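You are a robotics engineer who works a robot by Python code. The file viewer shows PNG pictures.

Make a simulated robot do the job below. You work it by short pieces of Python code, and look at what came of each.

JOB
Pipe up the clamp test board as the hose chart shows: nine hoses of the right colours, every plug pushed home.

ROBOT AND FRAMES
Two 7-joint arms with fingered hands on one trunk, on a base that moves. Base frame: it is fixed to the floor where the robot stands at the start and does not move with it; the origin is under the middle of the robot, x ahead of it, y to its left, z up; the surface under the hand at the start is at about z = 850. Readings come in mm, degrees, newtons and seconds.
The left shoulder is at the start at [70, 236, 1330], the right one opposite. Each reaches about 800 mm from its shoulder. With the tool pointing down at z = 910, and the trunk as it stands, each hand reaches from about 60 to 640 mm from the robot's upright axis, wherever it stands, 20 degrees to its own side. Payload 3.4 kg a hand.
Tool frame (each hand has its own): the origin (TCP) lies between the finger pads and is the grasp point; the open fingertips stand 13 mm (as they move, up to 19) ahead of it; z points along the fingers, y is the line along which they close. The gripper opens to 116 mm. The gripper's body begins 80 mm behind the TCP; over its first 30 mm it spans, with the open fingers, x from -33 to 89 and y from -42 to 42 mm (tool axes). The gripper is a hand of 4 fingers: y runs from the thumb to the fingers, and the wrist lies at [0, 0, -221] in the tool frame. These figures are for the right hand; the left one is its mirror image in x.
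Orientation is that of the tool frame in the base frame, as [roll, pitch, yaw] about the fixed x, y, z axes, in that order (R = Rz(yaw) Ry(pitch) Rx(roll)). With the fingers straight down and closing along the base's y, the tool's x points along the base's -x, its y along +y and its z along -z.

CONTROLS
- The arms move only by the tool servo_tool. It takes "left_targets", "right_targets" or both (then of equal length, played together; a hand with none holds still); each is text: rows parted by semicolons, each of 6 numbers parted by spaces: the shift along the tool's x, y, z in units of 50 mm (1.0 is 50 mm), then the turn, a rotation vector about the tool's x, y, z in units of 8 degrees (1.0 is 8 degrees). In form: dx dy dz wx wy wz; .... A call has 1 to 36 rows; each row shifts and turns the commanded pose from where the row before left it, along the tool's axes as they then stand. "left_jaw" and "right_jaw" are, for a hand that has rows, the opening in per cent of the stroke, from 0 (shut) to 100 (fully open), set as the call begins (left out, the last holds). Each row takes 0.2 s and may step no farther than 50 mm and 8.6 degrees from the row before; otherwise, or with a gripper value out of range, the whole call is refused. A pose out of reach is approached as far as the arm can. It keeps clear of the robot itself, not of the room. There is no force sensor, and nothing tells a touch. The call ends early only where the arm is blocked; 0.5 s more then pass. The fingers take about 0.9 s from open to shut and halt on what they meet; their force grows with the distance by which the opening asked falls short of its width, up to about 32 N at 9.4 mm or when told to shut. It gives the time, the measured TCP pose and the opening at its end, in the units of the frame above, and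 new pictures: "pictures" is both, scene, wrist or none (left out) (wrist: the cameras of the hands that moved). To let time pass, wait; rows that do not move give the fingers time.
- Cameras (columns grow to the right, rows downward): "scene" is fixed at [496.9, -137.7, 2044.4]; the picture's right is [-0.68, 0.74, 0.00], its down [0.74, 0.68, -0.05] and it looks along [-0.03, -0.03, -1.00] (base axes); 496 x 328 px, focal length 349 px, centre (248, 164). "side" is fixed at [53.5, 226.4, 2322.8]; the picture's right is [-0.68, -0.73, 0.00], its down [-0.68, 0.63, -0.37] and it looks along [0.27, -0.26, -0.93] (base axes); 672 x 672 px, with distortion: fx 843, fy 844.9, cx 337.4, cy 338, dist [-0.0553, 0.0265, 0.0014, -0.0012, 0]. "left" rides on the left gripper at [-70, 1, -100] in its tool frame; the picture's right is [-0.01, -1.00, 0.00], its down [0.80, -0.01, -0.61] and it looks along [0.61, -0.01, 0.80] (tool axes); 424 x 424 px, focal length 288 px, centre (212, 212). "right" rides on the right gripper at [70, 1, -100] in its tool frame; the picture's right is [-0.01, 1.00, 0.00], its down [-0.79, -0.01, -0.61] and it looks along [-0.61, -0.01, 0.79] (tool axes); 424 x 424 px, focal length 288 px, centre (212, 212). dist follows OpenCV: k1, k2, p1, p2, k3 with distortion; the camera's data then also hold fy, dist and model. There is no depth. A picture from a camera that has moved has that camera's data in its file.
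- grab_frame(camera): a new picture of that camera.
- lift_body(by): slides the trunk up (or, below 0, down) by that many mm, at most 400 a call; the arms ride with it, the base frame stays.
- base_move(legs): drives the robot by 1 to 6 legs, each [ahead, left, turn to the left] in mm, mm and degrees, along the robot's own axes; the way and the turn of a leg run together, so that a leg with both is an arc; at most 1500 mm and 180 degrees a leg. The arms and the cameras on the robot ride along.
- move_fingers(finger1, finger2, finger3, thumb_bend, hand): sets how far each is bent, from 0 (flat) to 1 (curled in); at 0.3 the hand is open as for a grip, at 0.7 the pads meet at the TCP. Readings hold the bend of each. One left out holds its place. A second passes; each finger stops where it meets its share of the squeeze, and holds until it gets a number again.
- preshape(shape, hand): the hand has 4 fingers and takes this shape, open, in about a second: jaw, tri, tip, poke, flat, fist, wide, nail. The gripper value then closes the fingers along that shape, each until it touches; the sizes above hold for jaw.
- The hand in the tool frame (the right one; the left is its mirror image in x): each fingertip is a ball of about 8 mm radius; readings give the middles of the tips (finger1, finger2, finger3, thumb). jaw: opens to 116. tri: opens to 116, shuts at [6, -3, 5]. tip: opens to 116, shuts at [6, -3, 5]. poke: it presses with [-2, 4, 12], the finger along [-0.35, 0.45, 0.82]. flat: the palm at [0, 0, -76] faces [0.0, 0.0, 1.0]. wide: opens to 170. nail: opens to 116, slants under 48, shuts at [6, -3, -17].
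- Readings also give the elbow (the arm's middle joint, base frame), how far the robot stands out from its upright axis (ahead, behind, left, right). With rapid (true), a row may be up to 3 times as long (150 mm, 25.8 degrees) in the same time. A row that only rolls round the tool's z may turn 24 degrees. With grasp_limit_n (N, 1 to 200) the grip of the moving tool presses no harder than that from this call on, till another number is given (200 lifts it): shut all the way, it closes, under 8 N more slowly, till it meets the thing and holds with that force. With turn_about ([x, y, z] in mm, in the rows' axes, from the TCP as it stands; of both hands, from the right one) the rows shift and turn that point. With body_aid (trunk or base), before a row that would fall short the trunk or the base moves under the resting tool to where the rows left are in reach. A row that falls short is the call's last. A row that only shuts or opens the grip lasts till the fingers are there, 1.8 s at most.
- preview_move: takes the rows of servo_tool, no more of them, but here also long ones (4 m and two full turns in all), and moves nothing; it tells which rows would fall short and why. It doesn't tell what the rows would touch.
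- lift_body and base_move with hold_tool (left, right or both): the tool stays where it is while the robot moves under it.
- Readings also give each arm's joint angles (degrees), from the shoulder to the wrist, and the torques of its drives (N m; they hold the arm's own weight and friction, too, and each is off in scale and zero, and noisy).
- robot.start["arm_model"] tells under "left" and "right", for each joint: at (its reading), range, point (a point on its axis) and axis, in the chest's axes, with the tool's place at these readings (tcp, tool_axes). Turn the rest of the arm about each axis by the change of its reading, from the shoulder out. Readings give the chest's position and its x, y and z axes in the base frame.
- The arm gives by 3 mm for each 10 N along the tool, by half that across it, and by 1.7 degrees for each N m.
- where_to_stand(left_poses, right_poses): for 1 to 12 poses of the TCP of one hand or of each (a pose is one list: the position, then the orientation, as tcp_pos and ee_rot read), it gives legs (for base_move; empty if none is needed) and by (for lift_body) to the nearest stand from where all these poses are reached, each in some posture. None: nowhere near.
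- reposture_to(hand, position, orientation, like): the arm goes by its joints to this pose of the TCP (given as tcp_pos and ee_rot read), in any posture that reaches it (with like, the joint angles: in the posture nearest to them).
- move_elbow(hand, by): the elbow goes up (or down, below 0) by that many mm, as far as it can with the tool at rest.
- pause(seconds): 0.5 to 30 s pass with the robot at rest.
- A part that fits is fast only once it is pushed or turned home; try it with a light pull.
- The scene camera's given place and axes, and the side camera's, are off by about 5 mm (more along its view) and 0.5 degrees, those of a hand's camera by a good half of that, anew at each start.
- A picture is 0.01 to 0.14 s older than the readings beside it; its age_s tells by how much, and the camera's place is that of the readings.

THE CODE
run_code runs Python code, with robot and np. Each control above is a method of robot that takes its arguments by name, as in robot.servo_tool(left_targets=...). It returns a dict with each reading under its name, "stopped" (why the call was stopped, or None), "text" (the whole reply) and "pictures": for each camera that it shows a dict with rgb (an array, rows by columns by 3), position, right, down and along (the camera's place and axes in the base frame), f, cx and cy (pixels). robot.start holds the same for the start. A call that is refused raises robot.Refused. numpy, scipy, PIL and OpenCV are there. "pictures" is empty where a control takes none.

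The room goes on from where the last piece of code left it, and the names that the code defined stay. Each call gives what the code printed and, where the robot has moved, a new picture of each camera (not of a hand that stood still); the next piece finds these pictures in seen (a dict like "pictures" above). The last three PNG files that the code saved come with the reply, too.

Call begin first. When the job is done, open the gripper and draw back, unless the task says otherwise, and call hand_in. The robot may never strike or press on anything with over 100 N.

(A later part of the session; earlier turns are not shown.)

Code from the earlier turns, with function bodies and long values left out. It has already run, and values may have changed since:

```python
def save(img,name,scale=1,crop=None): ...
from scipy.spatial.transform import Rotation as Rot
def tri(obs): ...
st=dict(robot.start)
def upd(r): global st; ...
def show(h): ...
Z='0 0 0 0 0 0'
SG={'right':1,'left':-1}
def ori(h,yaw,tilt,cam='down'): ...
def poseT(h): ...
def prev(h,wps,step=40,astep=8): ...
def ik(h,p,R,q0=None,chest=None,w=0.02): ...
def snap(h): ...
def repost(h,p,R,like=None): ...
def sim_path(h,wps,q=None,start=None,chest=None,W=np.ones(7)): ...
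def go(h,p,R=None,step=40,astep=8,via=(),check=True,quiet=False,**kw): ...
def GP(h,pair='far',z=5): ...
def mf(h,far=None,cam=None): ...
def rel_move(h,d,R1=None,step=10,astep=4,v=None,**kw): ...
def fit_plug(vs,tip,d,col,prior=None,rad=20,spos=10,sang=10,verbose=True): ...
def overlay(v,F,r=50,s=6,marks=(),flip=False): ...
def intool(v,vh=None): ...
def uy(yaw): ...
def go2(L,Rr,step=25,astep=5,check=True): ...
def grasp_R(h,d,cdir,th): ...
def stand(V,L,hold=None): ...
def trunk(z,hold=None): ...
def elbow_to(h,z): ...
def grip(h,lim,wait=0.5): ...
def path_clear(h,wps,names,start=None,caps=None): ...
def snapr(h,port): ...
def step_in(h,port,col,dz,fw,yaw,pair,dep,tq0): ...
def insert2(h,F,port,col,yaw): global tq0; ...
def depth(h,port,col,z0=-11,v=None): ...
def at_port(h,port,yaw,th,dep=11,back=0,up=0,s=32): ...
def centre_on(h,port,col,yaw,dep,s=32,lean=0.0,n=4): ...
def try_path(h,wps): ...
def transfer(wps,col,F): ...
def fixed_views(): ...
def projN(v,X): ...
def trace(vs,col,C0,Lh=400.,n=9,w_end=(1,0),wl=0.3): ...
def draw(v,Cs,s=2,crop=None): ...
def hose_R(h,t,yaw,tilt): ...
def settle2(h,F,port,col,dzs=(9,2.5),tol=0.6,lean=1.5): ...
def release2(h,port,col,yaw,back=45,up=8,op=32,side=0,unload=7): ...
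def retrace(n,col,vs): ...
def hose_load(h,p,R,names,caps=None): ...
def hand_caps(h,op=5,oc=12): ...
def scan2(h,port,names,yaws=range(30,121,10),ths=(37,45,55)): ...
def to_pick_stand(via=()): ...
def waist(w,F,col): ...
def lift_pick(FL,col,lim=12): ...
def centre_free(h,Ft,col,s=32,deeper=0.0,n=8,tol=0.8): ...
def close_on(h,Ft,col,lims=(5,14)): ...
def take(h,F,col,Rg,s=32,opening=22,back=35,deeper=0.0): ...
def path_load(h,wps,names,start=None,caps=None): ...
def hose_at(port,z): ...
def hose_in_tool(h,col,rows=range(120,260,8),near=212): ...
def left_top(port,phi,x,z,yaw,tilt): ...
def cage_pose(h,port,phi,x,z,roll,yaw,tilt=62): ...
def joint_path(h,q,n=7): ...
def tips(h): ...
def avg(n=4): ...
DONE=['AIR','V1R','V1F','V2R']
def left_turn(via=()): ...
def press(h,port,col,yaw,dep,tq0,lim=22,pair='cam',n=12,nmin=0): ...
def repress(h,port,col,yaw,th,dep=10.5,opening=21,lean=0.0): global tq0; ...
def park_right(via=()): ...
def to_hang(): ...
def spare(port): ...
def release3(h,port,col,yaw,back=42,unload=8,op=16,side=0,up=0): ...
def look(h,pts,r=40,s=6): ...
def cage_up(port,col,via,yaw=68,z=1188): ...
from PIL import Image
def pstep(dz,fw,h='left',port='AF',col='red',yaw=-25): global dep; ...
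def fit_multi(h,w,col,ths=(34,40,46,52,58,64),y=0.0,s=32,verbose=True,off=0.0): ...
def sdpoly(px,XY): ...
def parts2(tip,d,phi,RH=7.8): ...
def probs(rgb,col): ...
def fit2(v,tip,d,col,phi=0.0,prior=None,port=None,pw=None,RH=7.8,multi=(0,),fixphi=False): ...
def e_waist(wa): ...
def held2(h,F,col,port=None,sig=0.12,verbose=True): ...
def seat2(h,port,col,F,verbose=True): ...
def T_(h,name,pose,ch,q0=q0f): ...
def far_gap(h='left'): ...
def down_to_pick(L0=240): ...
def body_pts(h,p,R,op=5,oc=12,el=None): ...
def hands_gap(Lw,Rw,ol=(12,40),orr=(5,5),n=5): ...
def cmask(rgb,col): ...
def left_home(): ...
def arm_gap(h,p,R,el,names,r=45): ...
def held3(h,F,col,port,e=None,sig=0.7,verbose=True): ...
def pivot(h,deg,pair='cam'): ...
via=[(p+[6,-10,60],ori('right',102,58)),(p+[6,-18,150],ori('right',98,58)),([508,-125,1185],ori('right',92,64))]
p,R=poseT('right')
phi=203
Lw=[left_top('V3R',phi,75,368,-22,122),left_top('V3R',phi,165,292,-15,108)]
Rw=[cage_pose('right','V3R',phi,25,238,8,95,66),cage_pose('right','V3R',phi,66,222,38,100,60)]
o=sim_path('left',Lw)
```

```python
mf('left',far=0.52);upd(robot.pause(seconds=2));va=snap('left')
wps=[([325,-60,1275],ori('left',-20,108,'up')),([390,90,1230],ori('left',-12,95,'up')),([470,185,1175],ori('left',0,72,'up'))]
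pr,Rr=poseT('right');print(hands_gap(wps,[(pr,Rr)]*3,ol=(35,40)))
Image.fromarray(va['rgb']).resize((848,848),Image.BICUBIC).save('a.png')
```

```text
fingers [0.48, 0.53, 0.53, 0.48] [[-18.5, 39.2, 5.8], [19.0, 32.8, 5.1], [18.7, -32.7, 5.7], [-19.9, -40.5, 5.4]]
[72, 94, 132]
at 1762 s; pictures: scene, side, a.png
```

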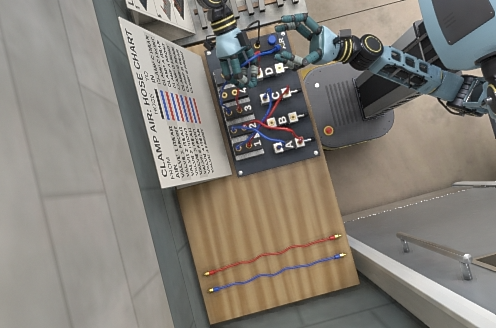

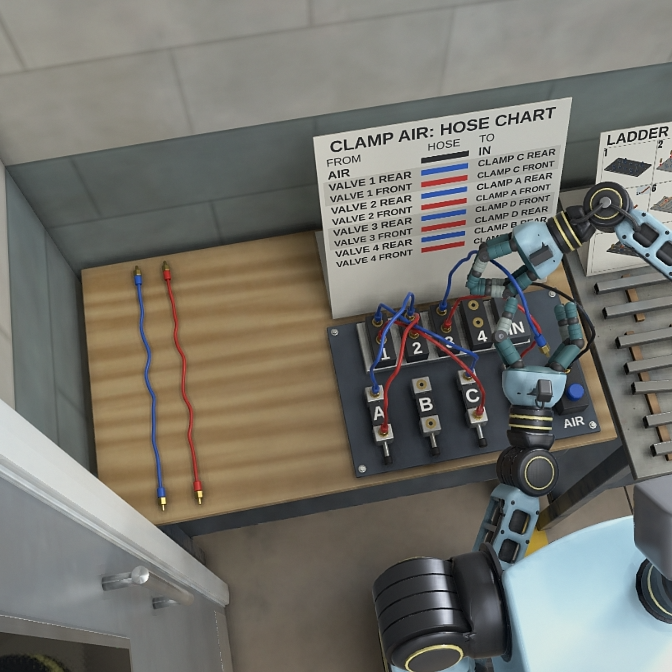

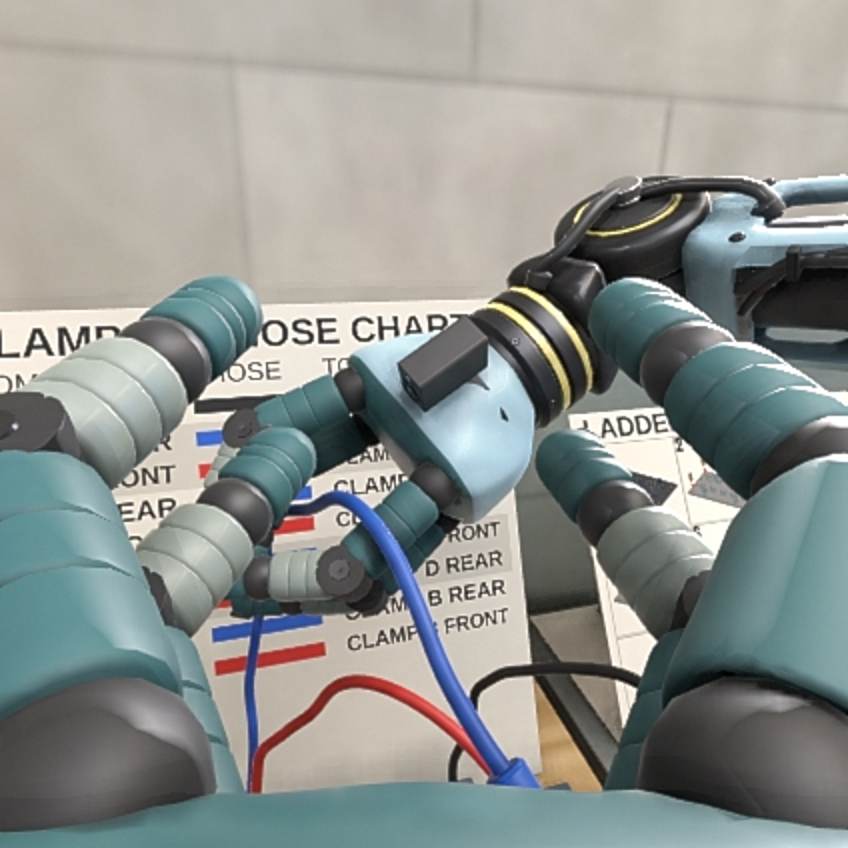

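```python
go('left',*wps[-1],via=wps[:-1],step=25,left_jaw=36,grasp_limit_n=200)
go('right',*cage_pose('right','V3R',200,94,205,72,102,47),step=10,astep=4);show('right');print(st['right_fingertips'])
q,e,el=ik('left',[470,185,1175],ori('left',0,60),q0=[-5,15,0,115,0,-40,-80]);assert e<1
repost('left',[470,185,1175],ori('left',0,60),q)
```

```text
right T [ 405.6  -90.  1135. ] x [0.98, -0.01, -0.22] z [-0.15, 0.72, -0.68] w 0.3 q [65.6, 24.3, -72.4, 71.0, -70.5, 67.0, -50.4] elb [ 195.  -436.8 1302. ]
[[19.5, 5.3, 5.0], [-19.4, 4.4, 4.7], [-19.6, -6.8, 5.1], [18.1, -4.9, 5.4]]
left T [ 470.2  185.5 1173.9] x [0.5, -0.0, 0.87] z [0.87, 0.0, -0.5] w 41.3 q [3.5, 20.1, 1.8, 119.5, 13.3, -62.2, -80.0] elb [   3.5  222.6 1150.4]
at 1773 s; pictures: scene, right, left, side
```

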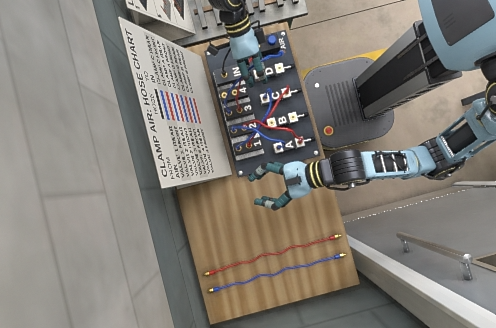

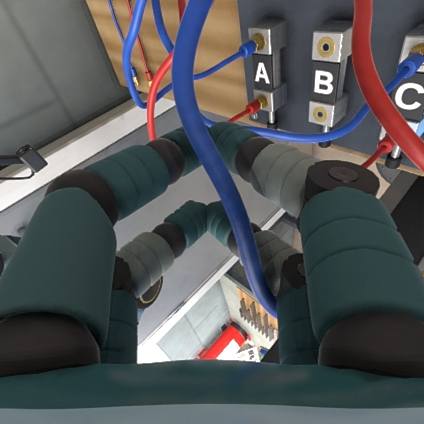

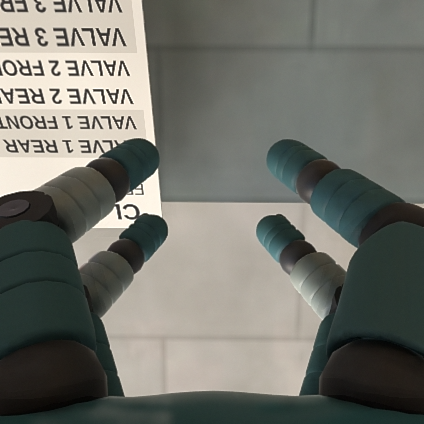

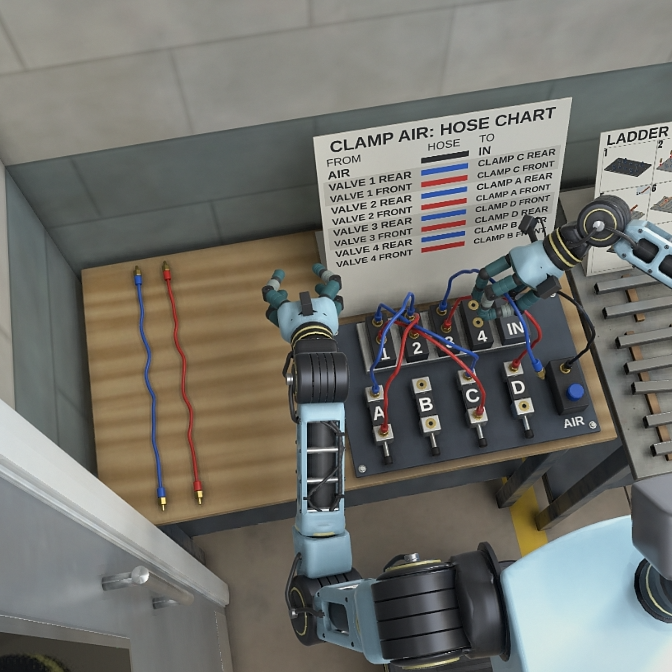

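```python
wps=[([400,70,1190],ori('left',-22,72)),([290,-60,1165],ori('left',-25,72)),([228,-150,1110],ori('left',-10,62)),([235,-165,1085],ori('left',3,50))]
pr,Rr=poseT('right');print(hands_gap(wps,[(pr,Rr)]*4,ol=(30,30)))
go('left',*wps[0],step=25);elbow_to('left',1195)
go('left',*wps[1],step=25);elbow_to('left',1200);show('left')
go('left',*wps[3],via=[wps[2]],step=20);show('left')
v1=snap('left');fv=fixed_views();Image.fromarray(v1['rgb']).resize((848,848),Image.BICUBIC).save('a.png');save(fv[0]['rgb'][300:420,480:600],'b.png',7)
```

```text
[111, 65, 81, 123]
left T [ 289.4  -62.3 1162.1] x [0.28, -0.13, 0.95] z [0.86, -0.4, -0.31] w 41.3 q [2.1, 46.0, -56.4, 142.2, -31.8, -53.9, -29.5] elb [ -16.1  306.4 1198.6]
left T [ 234.9 -164.5 1086.4] x [0.64, 0.03, 0.77] z [0.77, 0.04, -0.64] w 41.5 q [-6.2, -2.1, -66.9, 114.5, -52.3, -89.1, -32.6] elb [ -61.1   94.3 1131.7]
at 1784 s; pictures: scene, left, side, a.png, b.png
```

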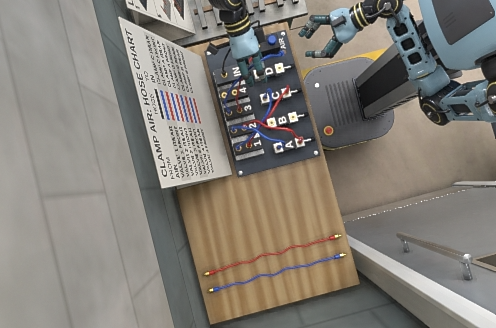

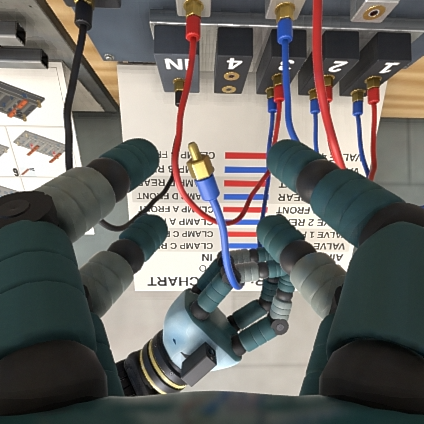

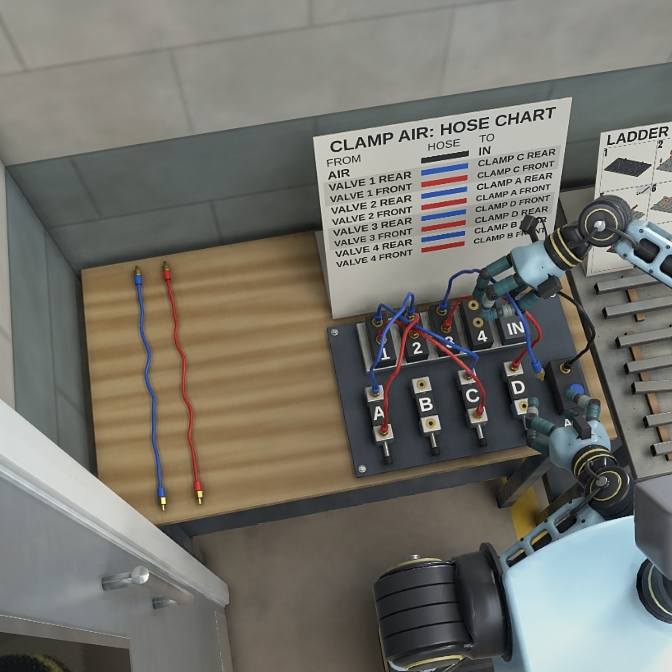

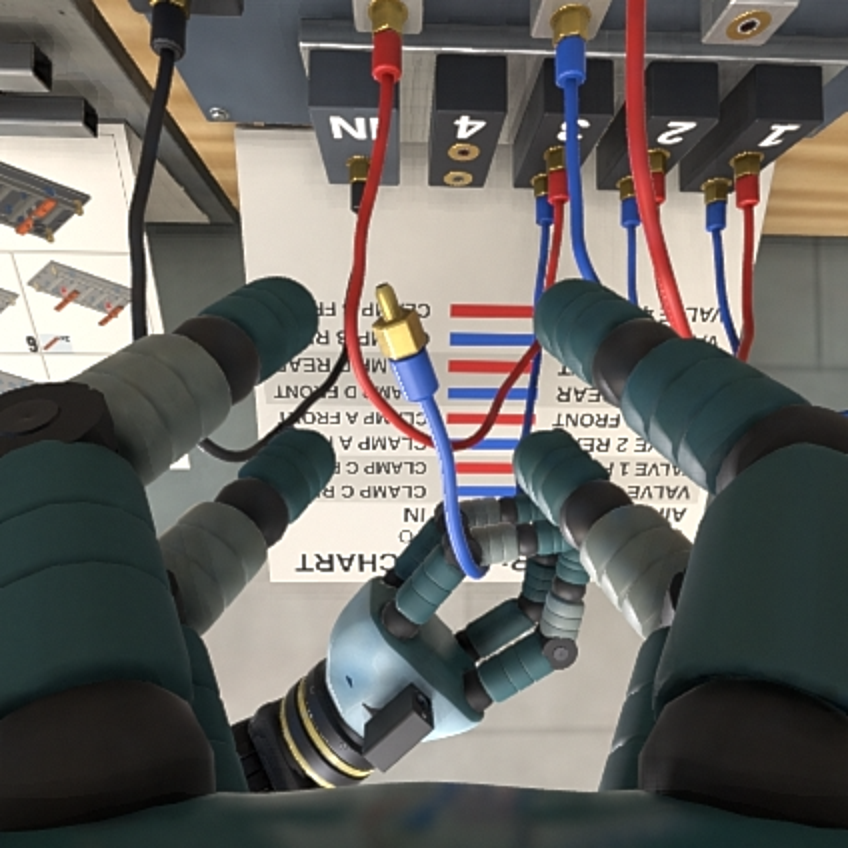

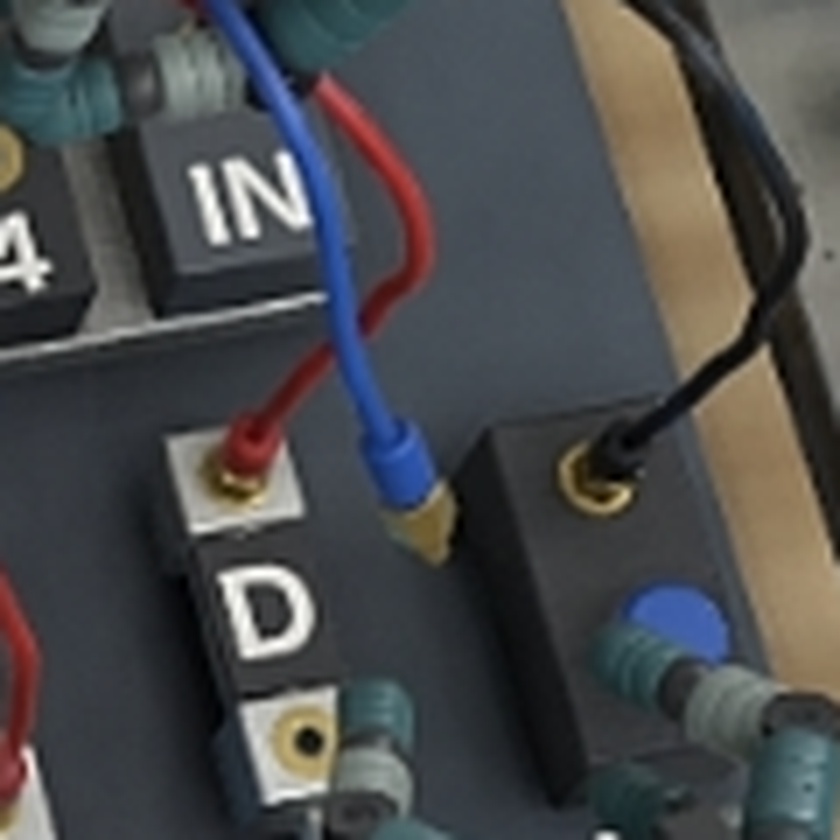

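```python
J,res=tri([(fv[0],480+388/7,300+435/7),(v1,211.5,197)]);Tp,r2=tri([(fv[0],480+440/7,300+566/7),(v1,191.5,142)]);print(J,res,Tp,r2,np.linalg.norm(J-Tp));d=(Tp-J)/np.linalg.norm(Tp-J);print(d)
F=fit_plug([v1,fv[0]],Tp,d,'blue',rad=6,spos=3,sang=5);print(F['tip'],np.round(F['d'],2).tolist(),F['sc'])
G2=fit2(v1,F['tip'],F['d'],'blue',phi=F['phi']);print(G2['tip'],np.round(G2['d'],2).tolist())
save(np.hstack([overlay(v1,F,50,6),overlay(v1,G2,50,6),overlay(fv[0],F,25,12)]),'a.png')
pr,Rr=poseT('right')
for th in (43,50):
    Rg=grasp_R('left',F['d'],-uy(20),th);pg=F['tip']-32*F['d']-Rg@GP('left','cam',4.5)
    print(th,pg,Rg[:,2],hands_gap([(pg,Rg)],[(pr,Rr)],ol=(20,20)),path_load('left',[(pg,Rg)],DONE,caps=hand_caps('left',20,20)),prev('left',[(pg,Rg)]).split('\n')[0])
```

```text
[ 318.  -161.8 1076.3] [0.9, 0.9] [ 295.4 -175.6 1043.7] [0.7, 0.7] 41.92685955473401
[-0.5 -0.3 -0.8]
[ 297.3 -175.6 1042.9] [-0.52, -0.35, -0.78] [0.85, 0.97]
[ 316.  -175.6 1038.8] [-0.15, -0.38, -0.91]
43 [ 330.9 -157.1 1074.1] [ 0.2 -0.1 -1. ] [23] ['F 0.0  cap0 z0 | gap 20 chart 241'] every row is in reach
50 [ 329.9 -157.  1076.2] [ 0.3 -0.1 -1. ] [31] ['F 0.0  cap0 z0 | gap 22 chart 244'] every row is in reach
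at 1787 s; pictures: scene, side, a.png
```

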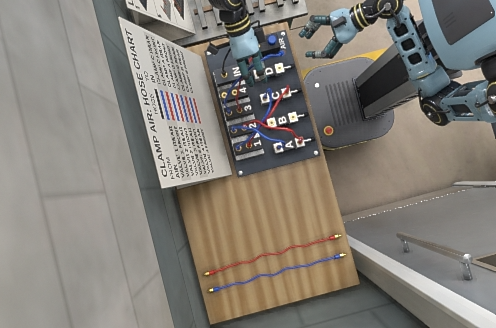

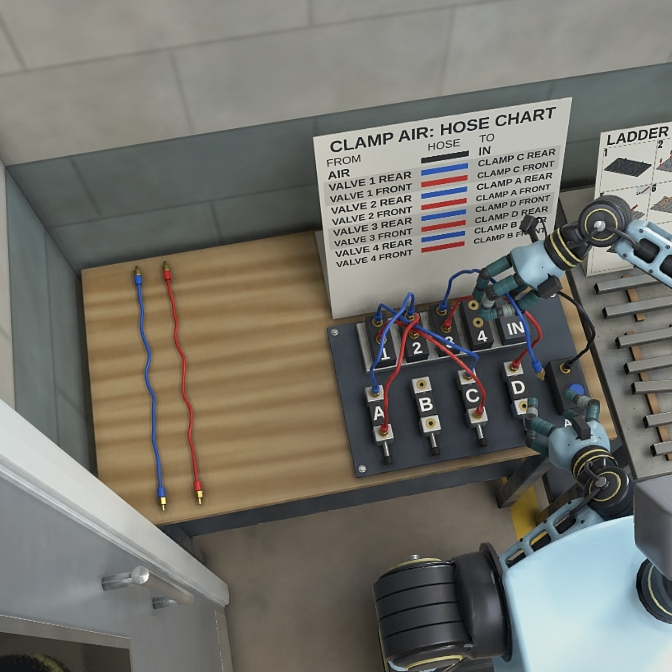

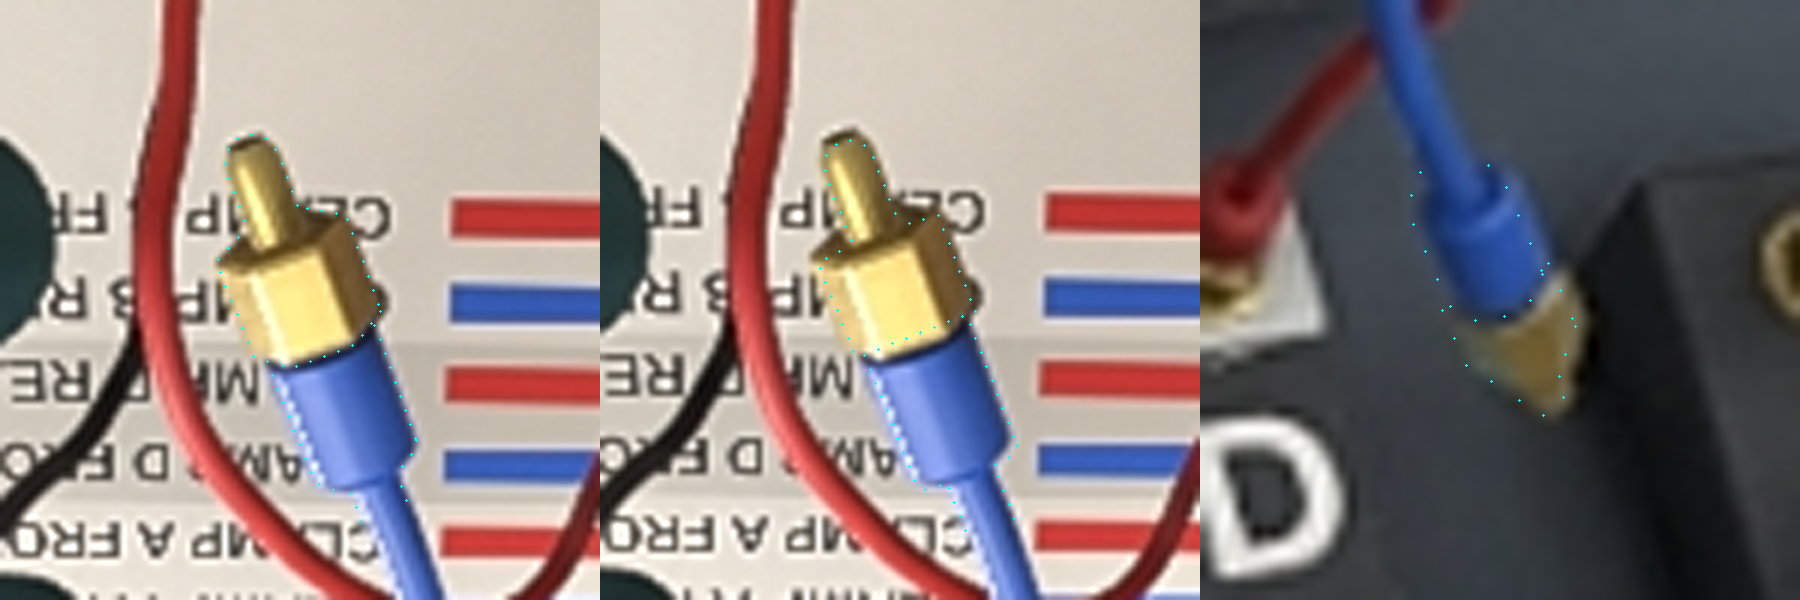

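```python
R0=ori('right',102,47);pr,Rr=poseT('right');sgn=np.sign(Rot.from_matrix(R0.T@Rr).as_rotvec()[2]);print(sgn)
R1=Rr@Rot.from_rotvec([0,0,sgn*np.radians(30)]).as_matrix();p1=pr+[-6,0,0];print(R1[:,0],path_load('right',[(p1,R1)],DONE,caps=hand_caps('right',5,5)))
go('right',p1,R1,astep=4);upd(robot.pause(seconds=2))
v1=snap('left');fv=fixed_views();Image.fromarray(v1['rgb']).resize((848,848),Image.BICUBIC).save('a.png');save(fv[0]['rgb'][300:420,480:600],'b.png',7)
```

```text
-1.0
[0.9 0.3 0.2] ['F 0.0  cap0 z0 | gap 27 chart 154']
at 1793 s; pictures: scene, right, side, a.png, b.png
```

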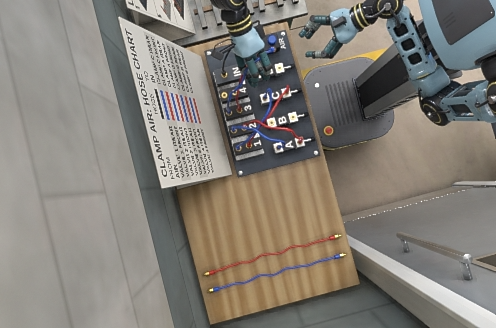

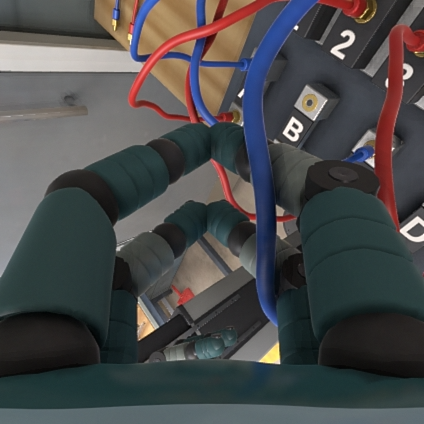

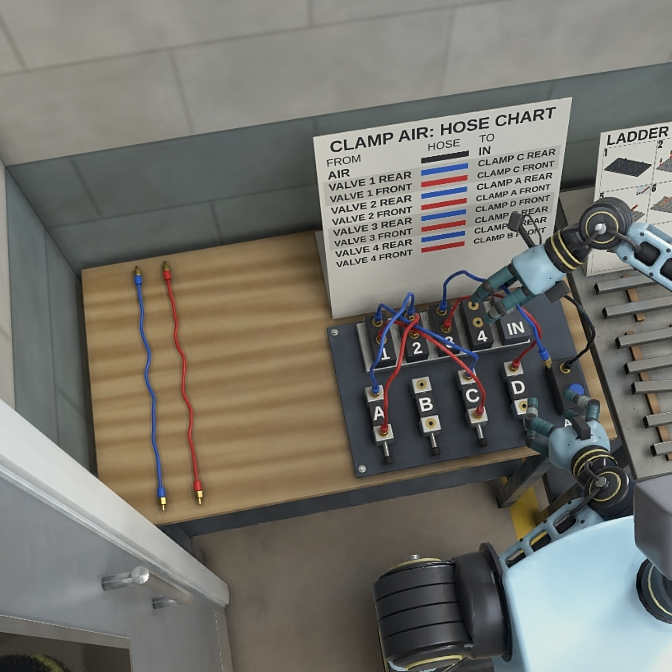

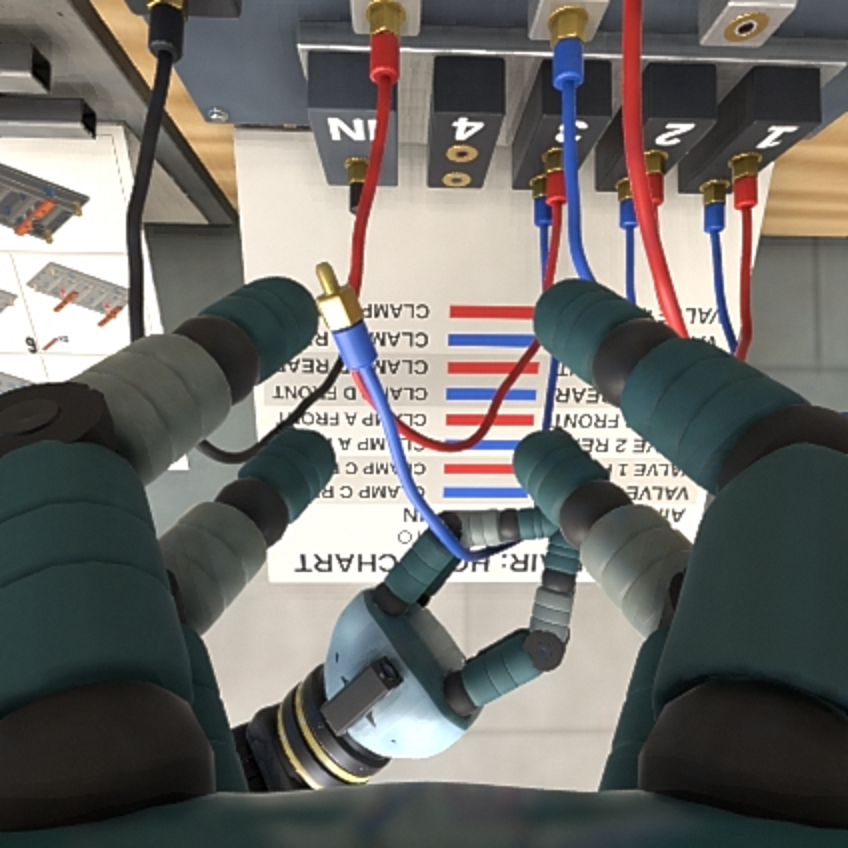

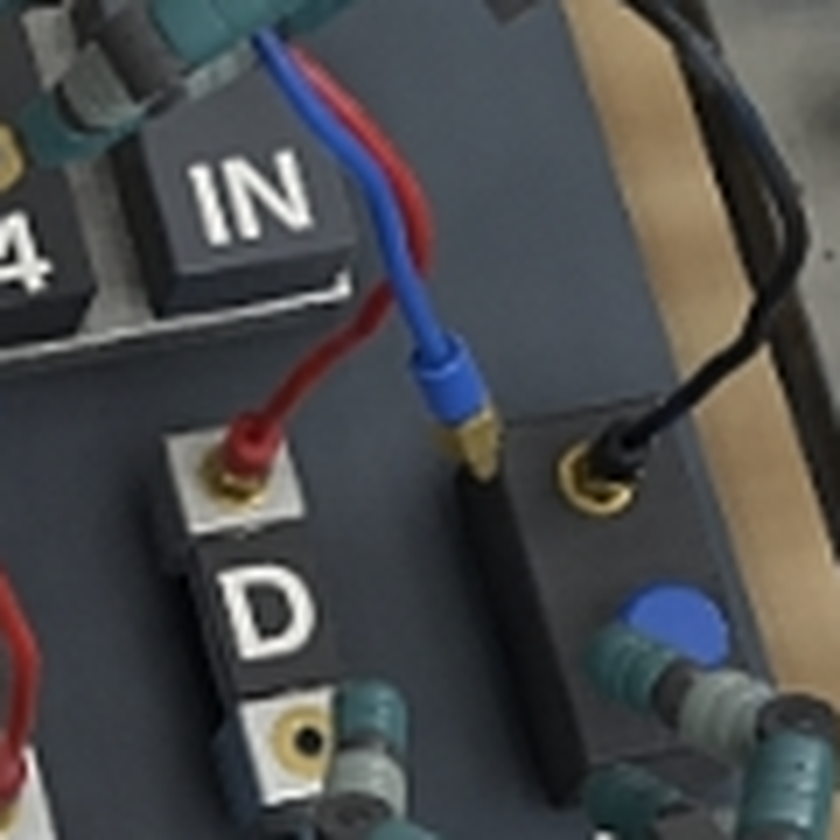

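```python
J,res=tri([(fv[0],480+437/7,300+355/7),(v1,181.5,182.5)]);Tp,r2=tri([(fv[0],480+490/7,300+478/7),(v1,161.5,132)]);print(J,res,Tp,r2,np.linalg.norm(J-Tp));d=(Tp-J)/np.linalg.norm(Tp-J);print(np.round(d,2).tolist())
pr,Rr=poseT('right');sh=np.array([-28,14,-8.]);print(path_load('right',[(pr+sh,Rr)],DONE,caps=hand_caps('right',5,5)))
go('right',pr+sh,Rr,step=8);upd(robot.pause(seconds=2))
v1=snap('left');fv=fixed_views()
F=fit_plug([v1,fv[0]],Tp+sh,d,'blue',rad=25,spos=12,sang=7);print(F['tip'],np.round(F['d'],2).tolist(),F['sc'])
save(np.hstack([overlay(v1,F,60,5),overlay(fv[0],F,25,12)]),'a.png')
pr,Rr=poseT('right')
for th in (43,50):
    Rg=grasp_R('left',F['d'],-uy(15),th);pg=F['tip']-32*F['d']-Rg@GP('left','cam',4.5)
    print(th,pg,Rg[:,2],hands_gap([(pg,Rg)],[(pr,Rr)],ol=(20,20)),path_load('left',[(pg,Rg)],DONE,caps=hand_caps('left',20,20)),prev('left',[(pg,Rg)]).split('\n')[0])
```

```text
[ 339.7 -183.2 1062.3] [0.0, 0.0] [ 318.6 -197.3 1029.5] [0.6, 0.6] 41.362005029376874
[-0.51, -0.34, -0.79]
['F 0.0  cap0 z0 | gap 30 chart 171']
[ 281.7 -167.7 1019.6] [-0.55, -0.22, -0.8] [0.91, 0.97]
43 [ 316.8 -155.2 1052. ] [ 0.1 -0.1 -1. ] [13] ['F 0.0  cap0 z0 | gap 27 chart 247'] every row is in reach
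50 [ 315.9 -155.3 1054.2] [ 0.3 -0.  -1. ] [30] ['F 0.0  cap0 z0 | gap 30 chart 249'] every row is in reach
at 1801 s; pictures: scene, right, side, a.png
```

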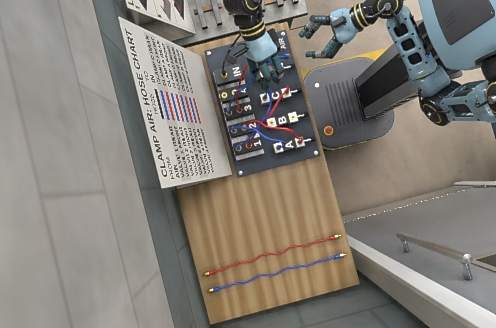

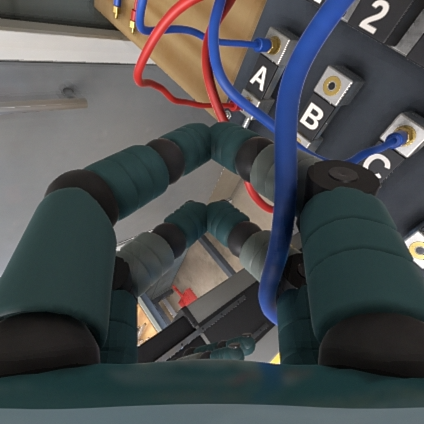

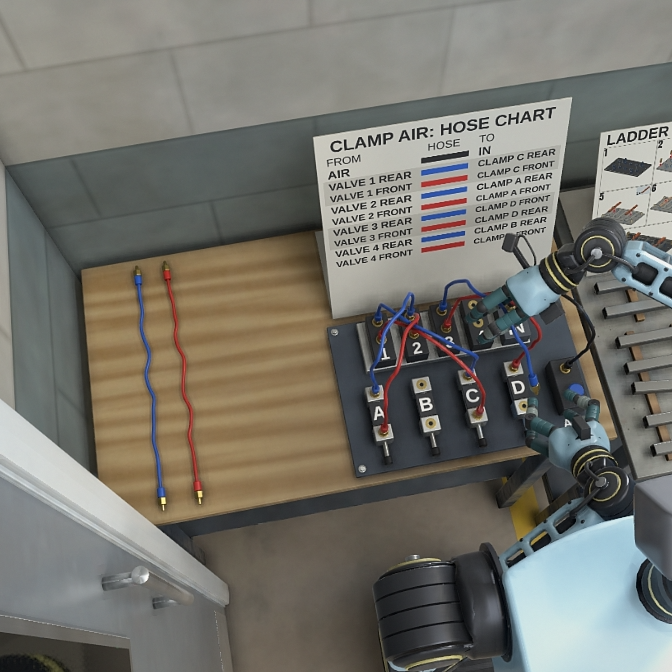

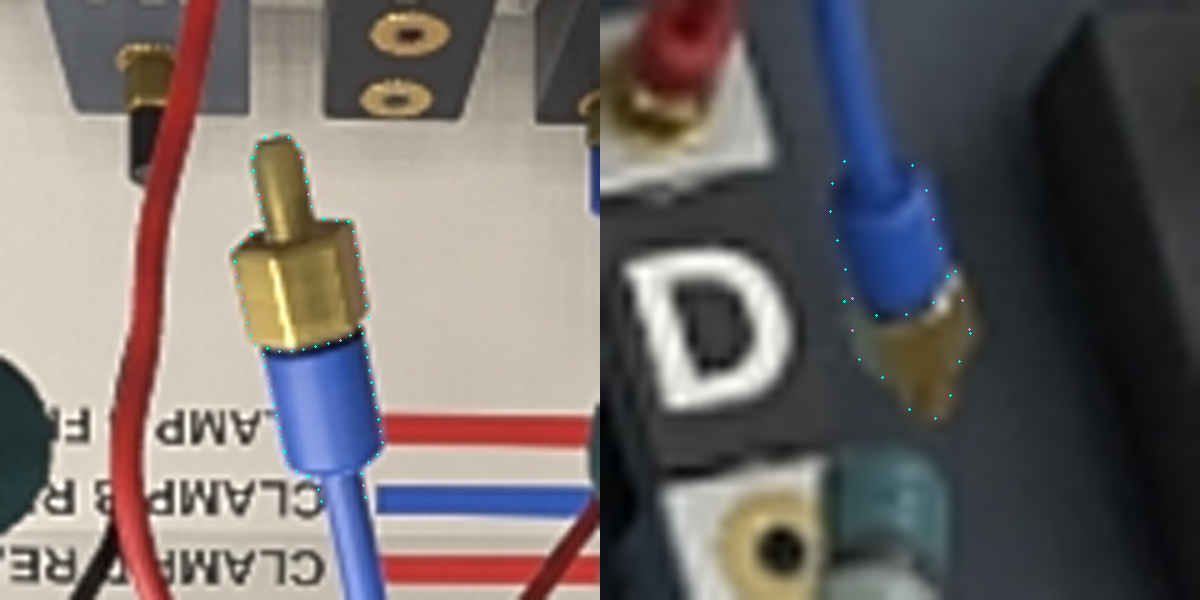

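```python
_hc=hand_caps
def hand_caps(h,op=5,oc=12):
    return _hc(h,op,oc)+[(np.array([-48.*SG[h],0,-98]),np.array([-42.*SG[h],0,-135]),13)]
for th,y in ((48,15),(52,15),(50,0),(50,-10)):
    Rg=grasp_R('left',F['d'],-uy(y),th);pg=F['tip']-32*F['d']-Rg@GP('left','cam',4.5)
    print(th,y,Rg[:,2],hands_gap([(pg,Rg)],[(pr,Rr)],ol=(20,20)),path_load('left',[(pg,Rg)],DONE,caps=hand_caps('left',20,20)),prev('left',[(pg,Rg)]).split('\n')[0])
```

```text
48 15 [ 0.2 -0.  -1. ] [1] ['F 0.0  cap0 z0 | gap 29 chart 249'] every row is in reach
52 15 [ 0.3 -0.  -1. ] [4] ['F 0.0  cap0 z0 | gap 30 chart 250'] every row is in reach
50 0 [ 0.3 -0.3 -0.9] [10] ['F 0.0  cap0 z0 | gap 32 chart 251'] every row is in reach
50 -10 [ 0.3 -0.4 -0.9] [6] ['F 0.0  cap0 z0 | gap 35 chart 248'] every row is in reach
at 1804 s; pictures: scene, side
```

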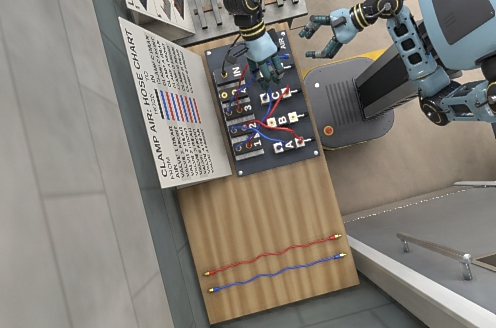

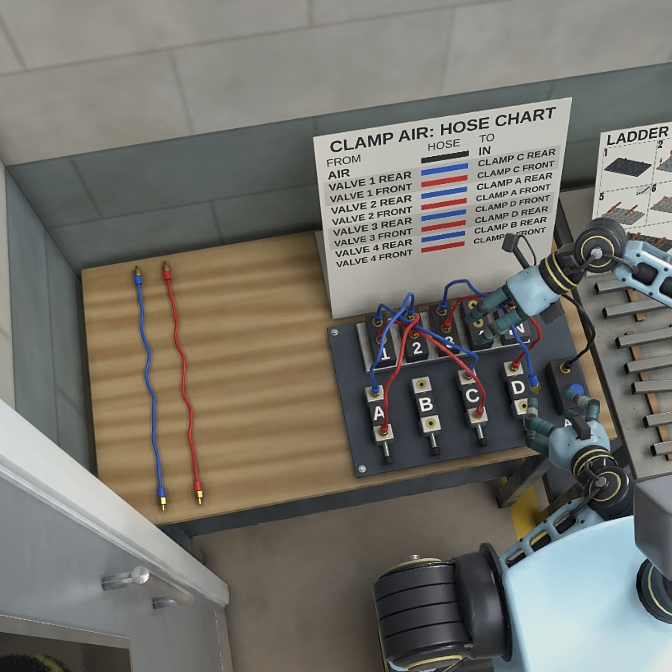

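```python
pr,Rr=poseT('right');ck=np.array([-19,28,-38.]);K=pr+Rr@ck;print(K)
Rg=grasp_R('left',F['d'],-uy(8),49);pg=F['tip']-32*F['d']-Rg@GP('left','cam',4.5)
for dyaw,droll in ((12,0),(20,0),(12,-15),(20,-15),(20,-25)):
    R1=Rot.from_rotvec([0,0,np.radians(dyaw)]).as_matrix()@Rr@Rot.from_rotvec([0,0,sgn*np.radians(droll)]).as_matrix();p1=K-R1@ck
    print(dyaw,droll,hands_gap([(pg,Rg)],[(p1,R1)],ol=(20,20),n=1),path_load('right',[(p1,R1)],DONE,caps=hand_caps('right',5,5)),ik('right',p1,R1)[0].round())
```

```text
[ 369.  -127.1 1130.2]
12 0 [7] ['F 0.0  cap0 z0 | gap 35 chart 188'] [ 63.  21. -71.  71. -71.  74. -88.]
20 0 [4] ['F 0.0  cap0 z0 | gap 37 chart 188'] [ 65.  17. -71.  65. -70.  81. -95.]
12 -15 [15] ['F 0.0  cap0 z0 | gap 29 chart 170'] [ 64.  20. -72.  67. -70.  74. -75.]
20 -15 [19] ['F 0.0  cap0 z0 | gap 32 chart 171'] [ 66.  16. -72.  61. -69.  81. -82.]
20 -25 [19] ['F 0.0  cap0 z0 | gap 26 chart 160'] [ 66.  14. -73.  58. -68.  82. -74.]
at 1804 s; pictures: none, as the robot has not moved
```

```python
R1=Rot.from_rotvec([0,0,np.radians(16)]).as_matrix()@Rr@Rot.from_rotvec([0,0,sgn*np.radians(-18)]).as_matrix();p1=K-R1@ck
go('right',p1,R1,step=6,astep=3);upd(robot.pause(seconds=2))
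v1=snap('left');fv=fixed_views()
F=fit_plug([v1,fv[0]],F['tip'],F['d'],'blue',rad=30,spos=12,sang=7);print(F['tip'],np.round(F['d'],2).tolist(),F['sc'])
save(np.hstack([overlay(v1,F,60,5),overlay(fv[0],F,25,12)]),'a.png')
pr,Rr=poseT('right')
for th,y in ((45,8),(49,8),(47,20),(47,-5)):
    Rg=grasp_R('left',F['d'],-uy(y),th);pg=F['tip']-32*F['d']-Rg@GP('left','cam',4.5)
    print(th,y,Rg[:,2],hands_gap([(pg,Rg)],[(pr,Rr)],ol=(20,20)),path_load('left',[(pg,Rg)],DONE,caps=hand_caps('left',20,20)),prev('left',[(pg,Rg)]).split('\n')[0])
```

```text
[ 275.9 -161.7 1022.5] [-0.58, -0.19, -0.79] [0.91, 0.95]
45 8 [ 0.2 -0.1 -1. ] [11] ['F 0.0  cap0 z0 | gap 35 chart 254'] every row is in reach
49 8 [ 0.2 -0.1 -1. ] [16] ['F 0.0  cap0 z0 | gap 36 chart 256'] every row is in reach
47 20 [ 0.1  0.1 -1. ] [2] ['F 0.0  cap0 z0 | gap 33 chart 252'] every row is in reach
47 -5 [ 0.2 -0.3 -0.9] [13] ['F 0.0  cap0 z0 | gap 38 chart 253'] every row is in reach
at 1813 s; pictures: scene, right, side, a.png
```

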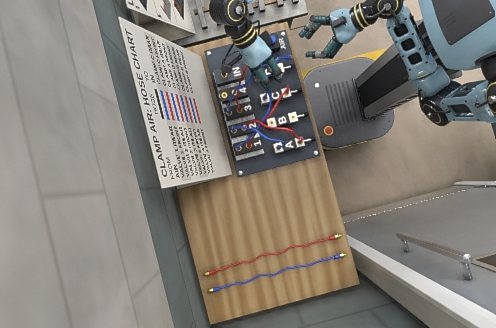

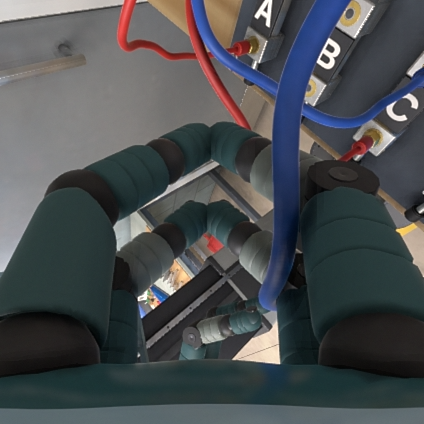

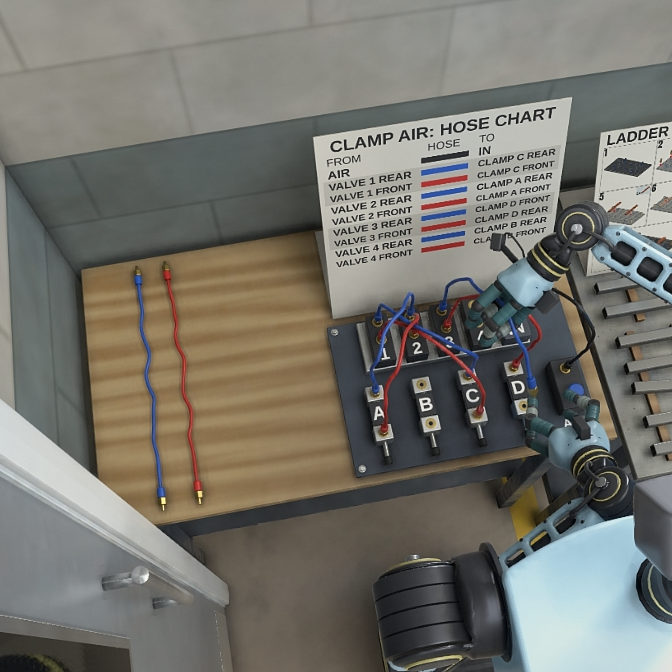

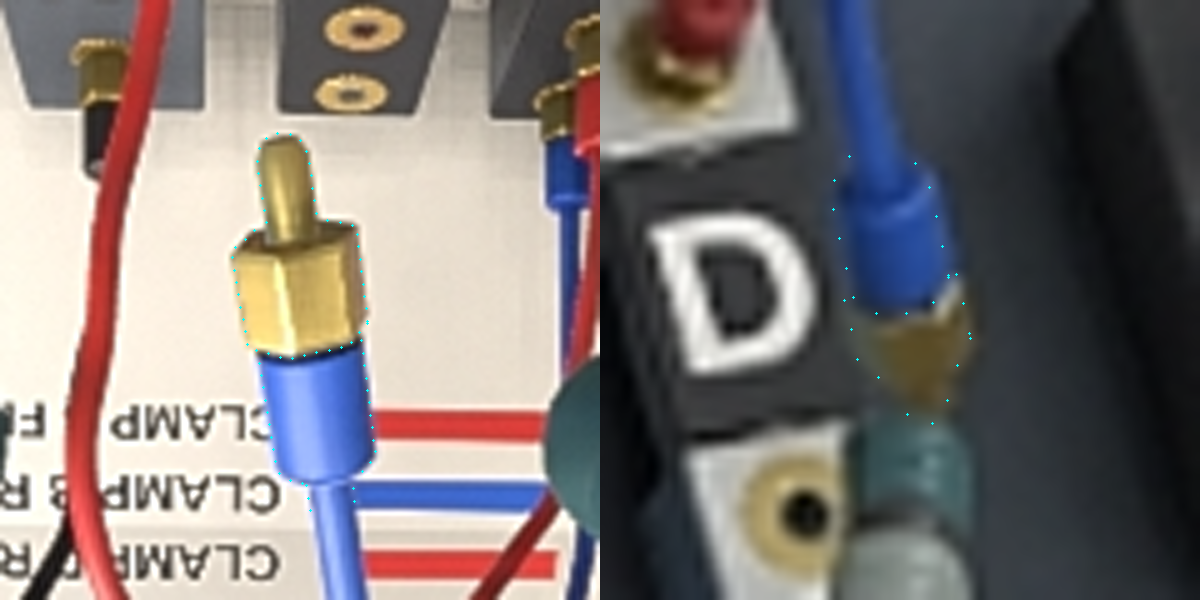

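```python
Rg=grasp_R('left',F['d'],-uy(4),50)
FL,ims=take('left',F,'blue',Rg,opening=24,deeper=0.8)
v,F2=held2('left',FL,'blue');save(np.hstack(ims+[overlay(intool(v),F2,55,4,flip=True)]),'a.png');show('left')
```

```text
along 1.3 toward cam -1.9 y 1.4  swing 0.2 [1.08]
  along -0.3 toward cam -0.8 y 0.5  swing 0.6 [1.11]
  grip 5 [0.65, 0.71, 0.7, 0.68] [[-19.3, 15.5, 4.2], [19.5, 4.8, 5.1], [19.3, -7.1, 4.9], [-18.2, -10.3, 3.8]]
  in hand: s 31.8  beyond pads -0.0  y 1.7  th 49.8  side lean -0.8  width 4.8 sc [1.1]
     hex -26
     waist 11.8
  grip 14 [0.66, 0.72, 0.71, 0.68] [[-18.8, 14.6, 3.7], [18.9, 3.9, 4.6], [18.3, -7.2, 4.6], [-18.2, -10.3, 3.8]]
  in hand: s 32.6  beyond pads 1.8  y 2.0  th 51.5  side lean -0.0  width 4.4 sc [1.06]
     hex -27
     waist 11.2
waist 11.3 ring None  in hand: s 32.5  beyond pads 0.5  y 1.7  th 48.1  side lean -0.5  width 4.4 sc [57.6]
left T [ 310.4 -150.7 1056.3] x [0.97, 0.11, 0.24] z [0.25, -0.16, -0.95] w 4.4 q [14.4, -6.3, -40.3, 103.8, 2.0, -101.3, -42.1] elb [  47.4   78.8 1147.2]
at 1828 s; pictures: scene, left, side, a.png
```

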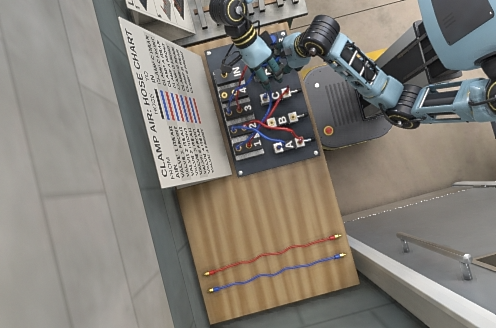

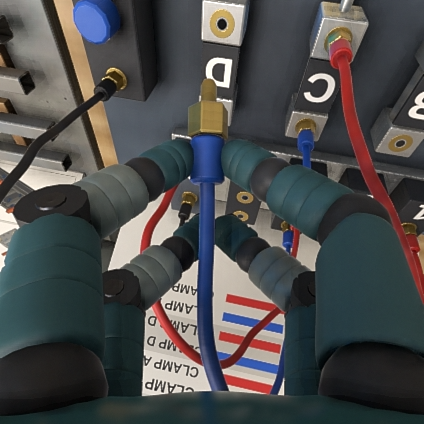

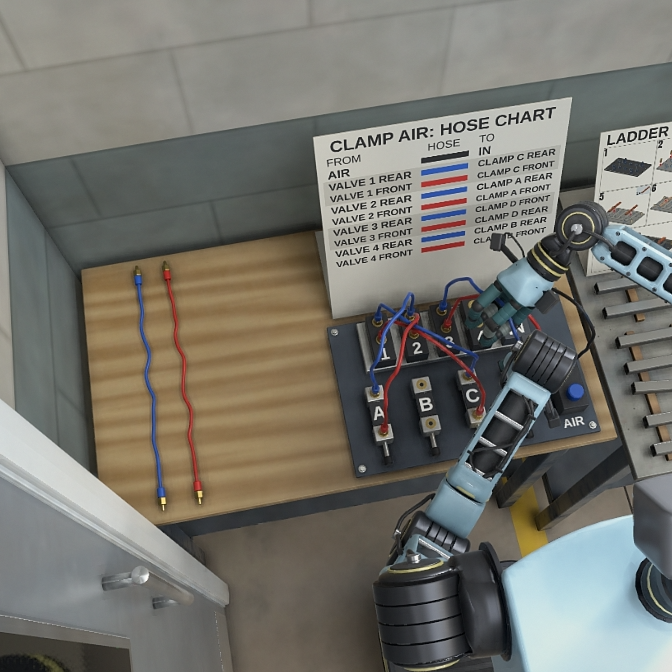

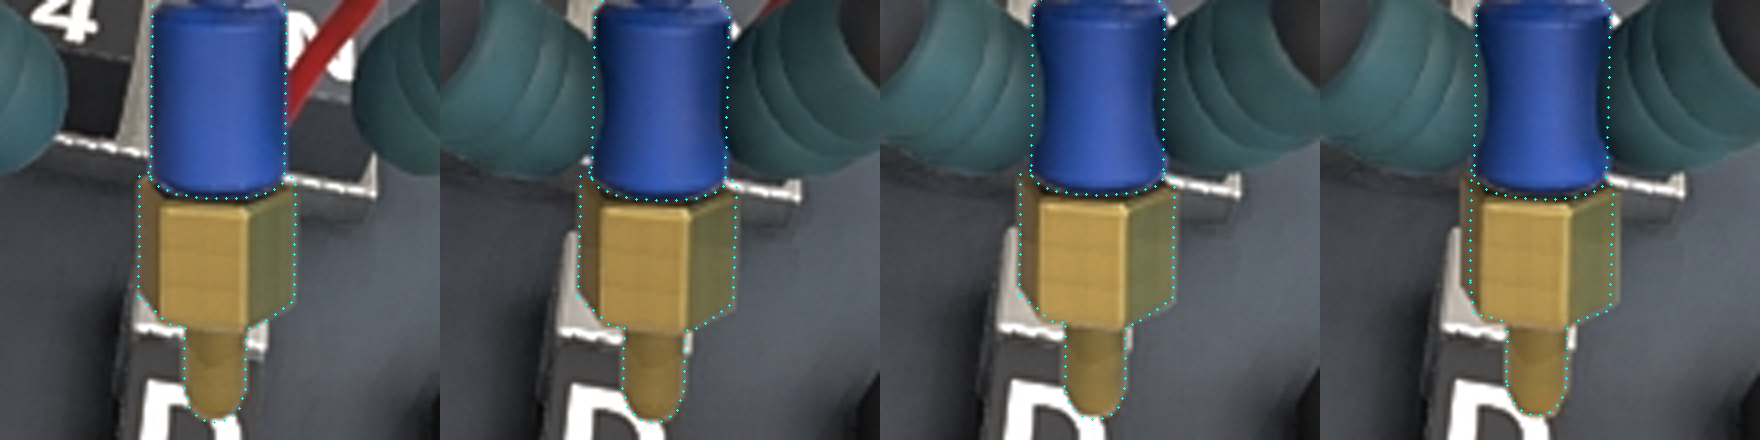

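```python
def regrip(h,F,col,deeper):
    upd(robot.servo_tool(**{h+'_targets':Z,h+'_jaw':20},grasp_limit_n=200))
    p,R=poseT(h);d=R@F['d'];c=R[:,0]*SG[h];c=c-d*(c@d);c/=np.linalg.norm(c)
    rel_move(h,-deeper*c,step=3);F=dict(F);F['tip']=F['tip']+R.T@(deeper*c);print('moved',(poseT(h)[0]-p)@-c)
    return close_on(h,F,col)
FL,ims=regrip('left',F2,'blue',1.6)
v,F2=held2('left',FL,'blue');save(np.hstack(ims+[overlay(intool(v),F2,55,4,flip=True)]),'a.png')
```

```text
moved 1.842229569576455
  grip 5 [0.67, 0.71, 0.71, 0.67] [[-19.6, 12.1, 5.7], [18.3, 5.6, 3.8], [18.8, -6.9, 4.7], [-19.2, -12.4, 5.7]]
  in hand: s 30.8  beyond pads -1.7  y 0.2  th 49.5  side lean 0.1  width 4.4 sc [1.08]
     hex -26
     waist 12.5
  grip 14 [0.67, 0.72, 0.71, 0.67] [[-18.3, 12.2, 4.5], [18.6, 4.2, 3.5], [19.0, -5.9, 4.3], [-19.3, -10.7, 3.7]]
  in hand: s 32.1  beyond pads -1.1  y 0.1  th 50.3  side lean -0.5  width 4.6 sc [1.1]
     hex -25
     waist 11.8
waist 11.7 ring None  in hand: s 32.6  beyond pads -0.2  y -0.1  th 48.4  side lean -0.9  width 4.6 sc [55.7]
at 1836 s; pictures: scene, side, a.png
```

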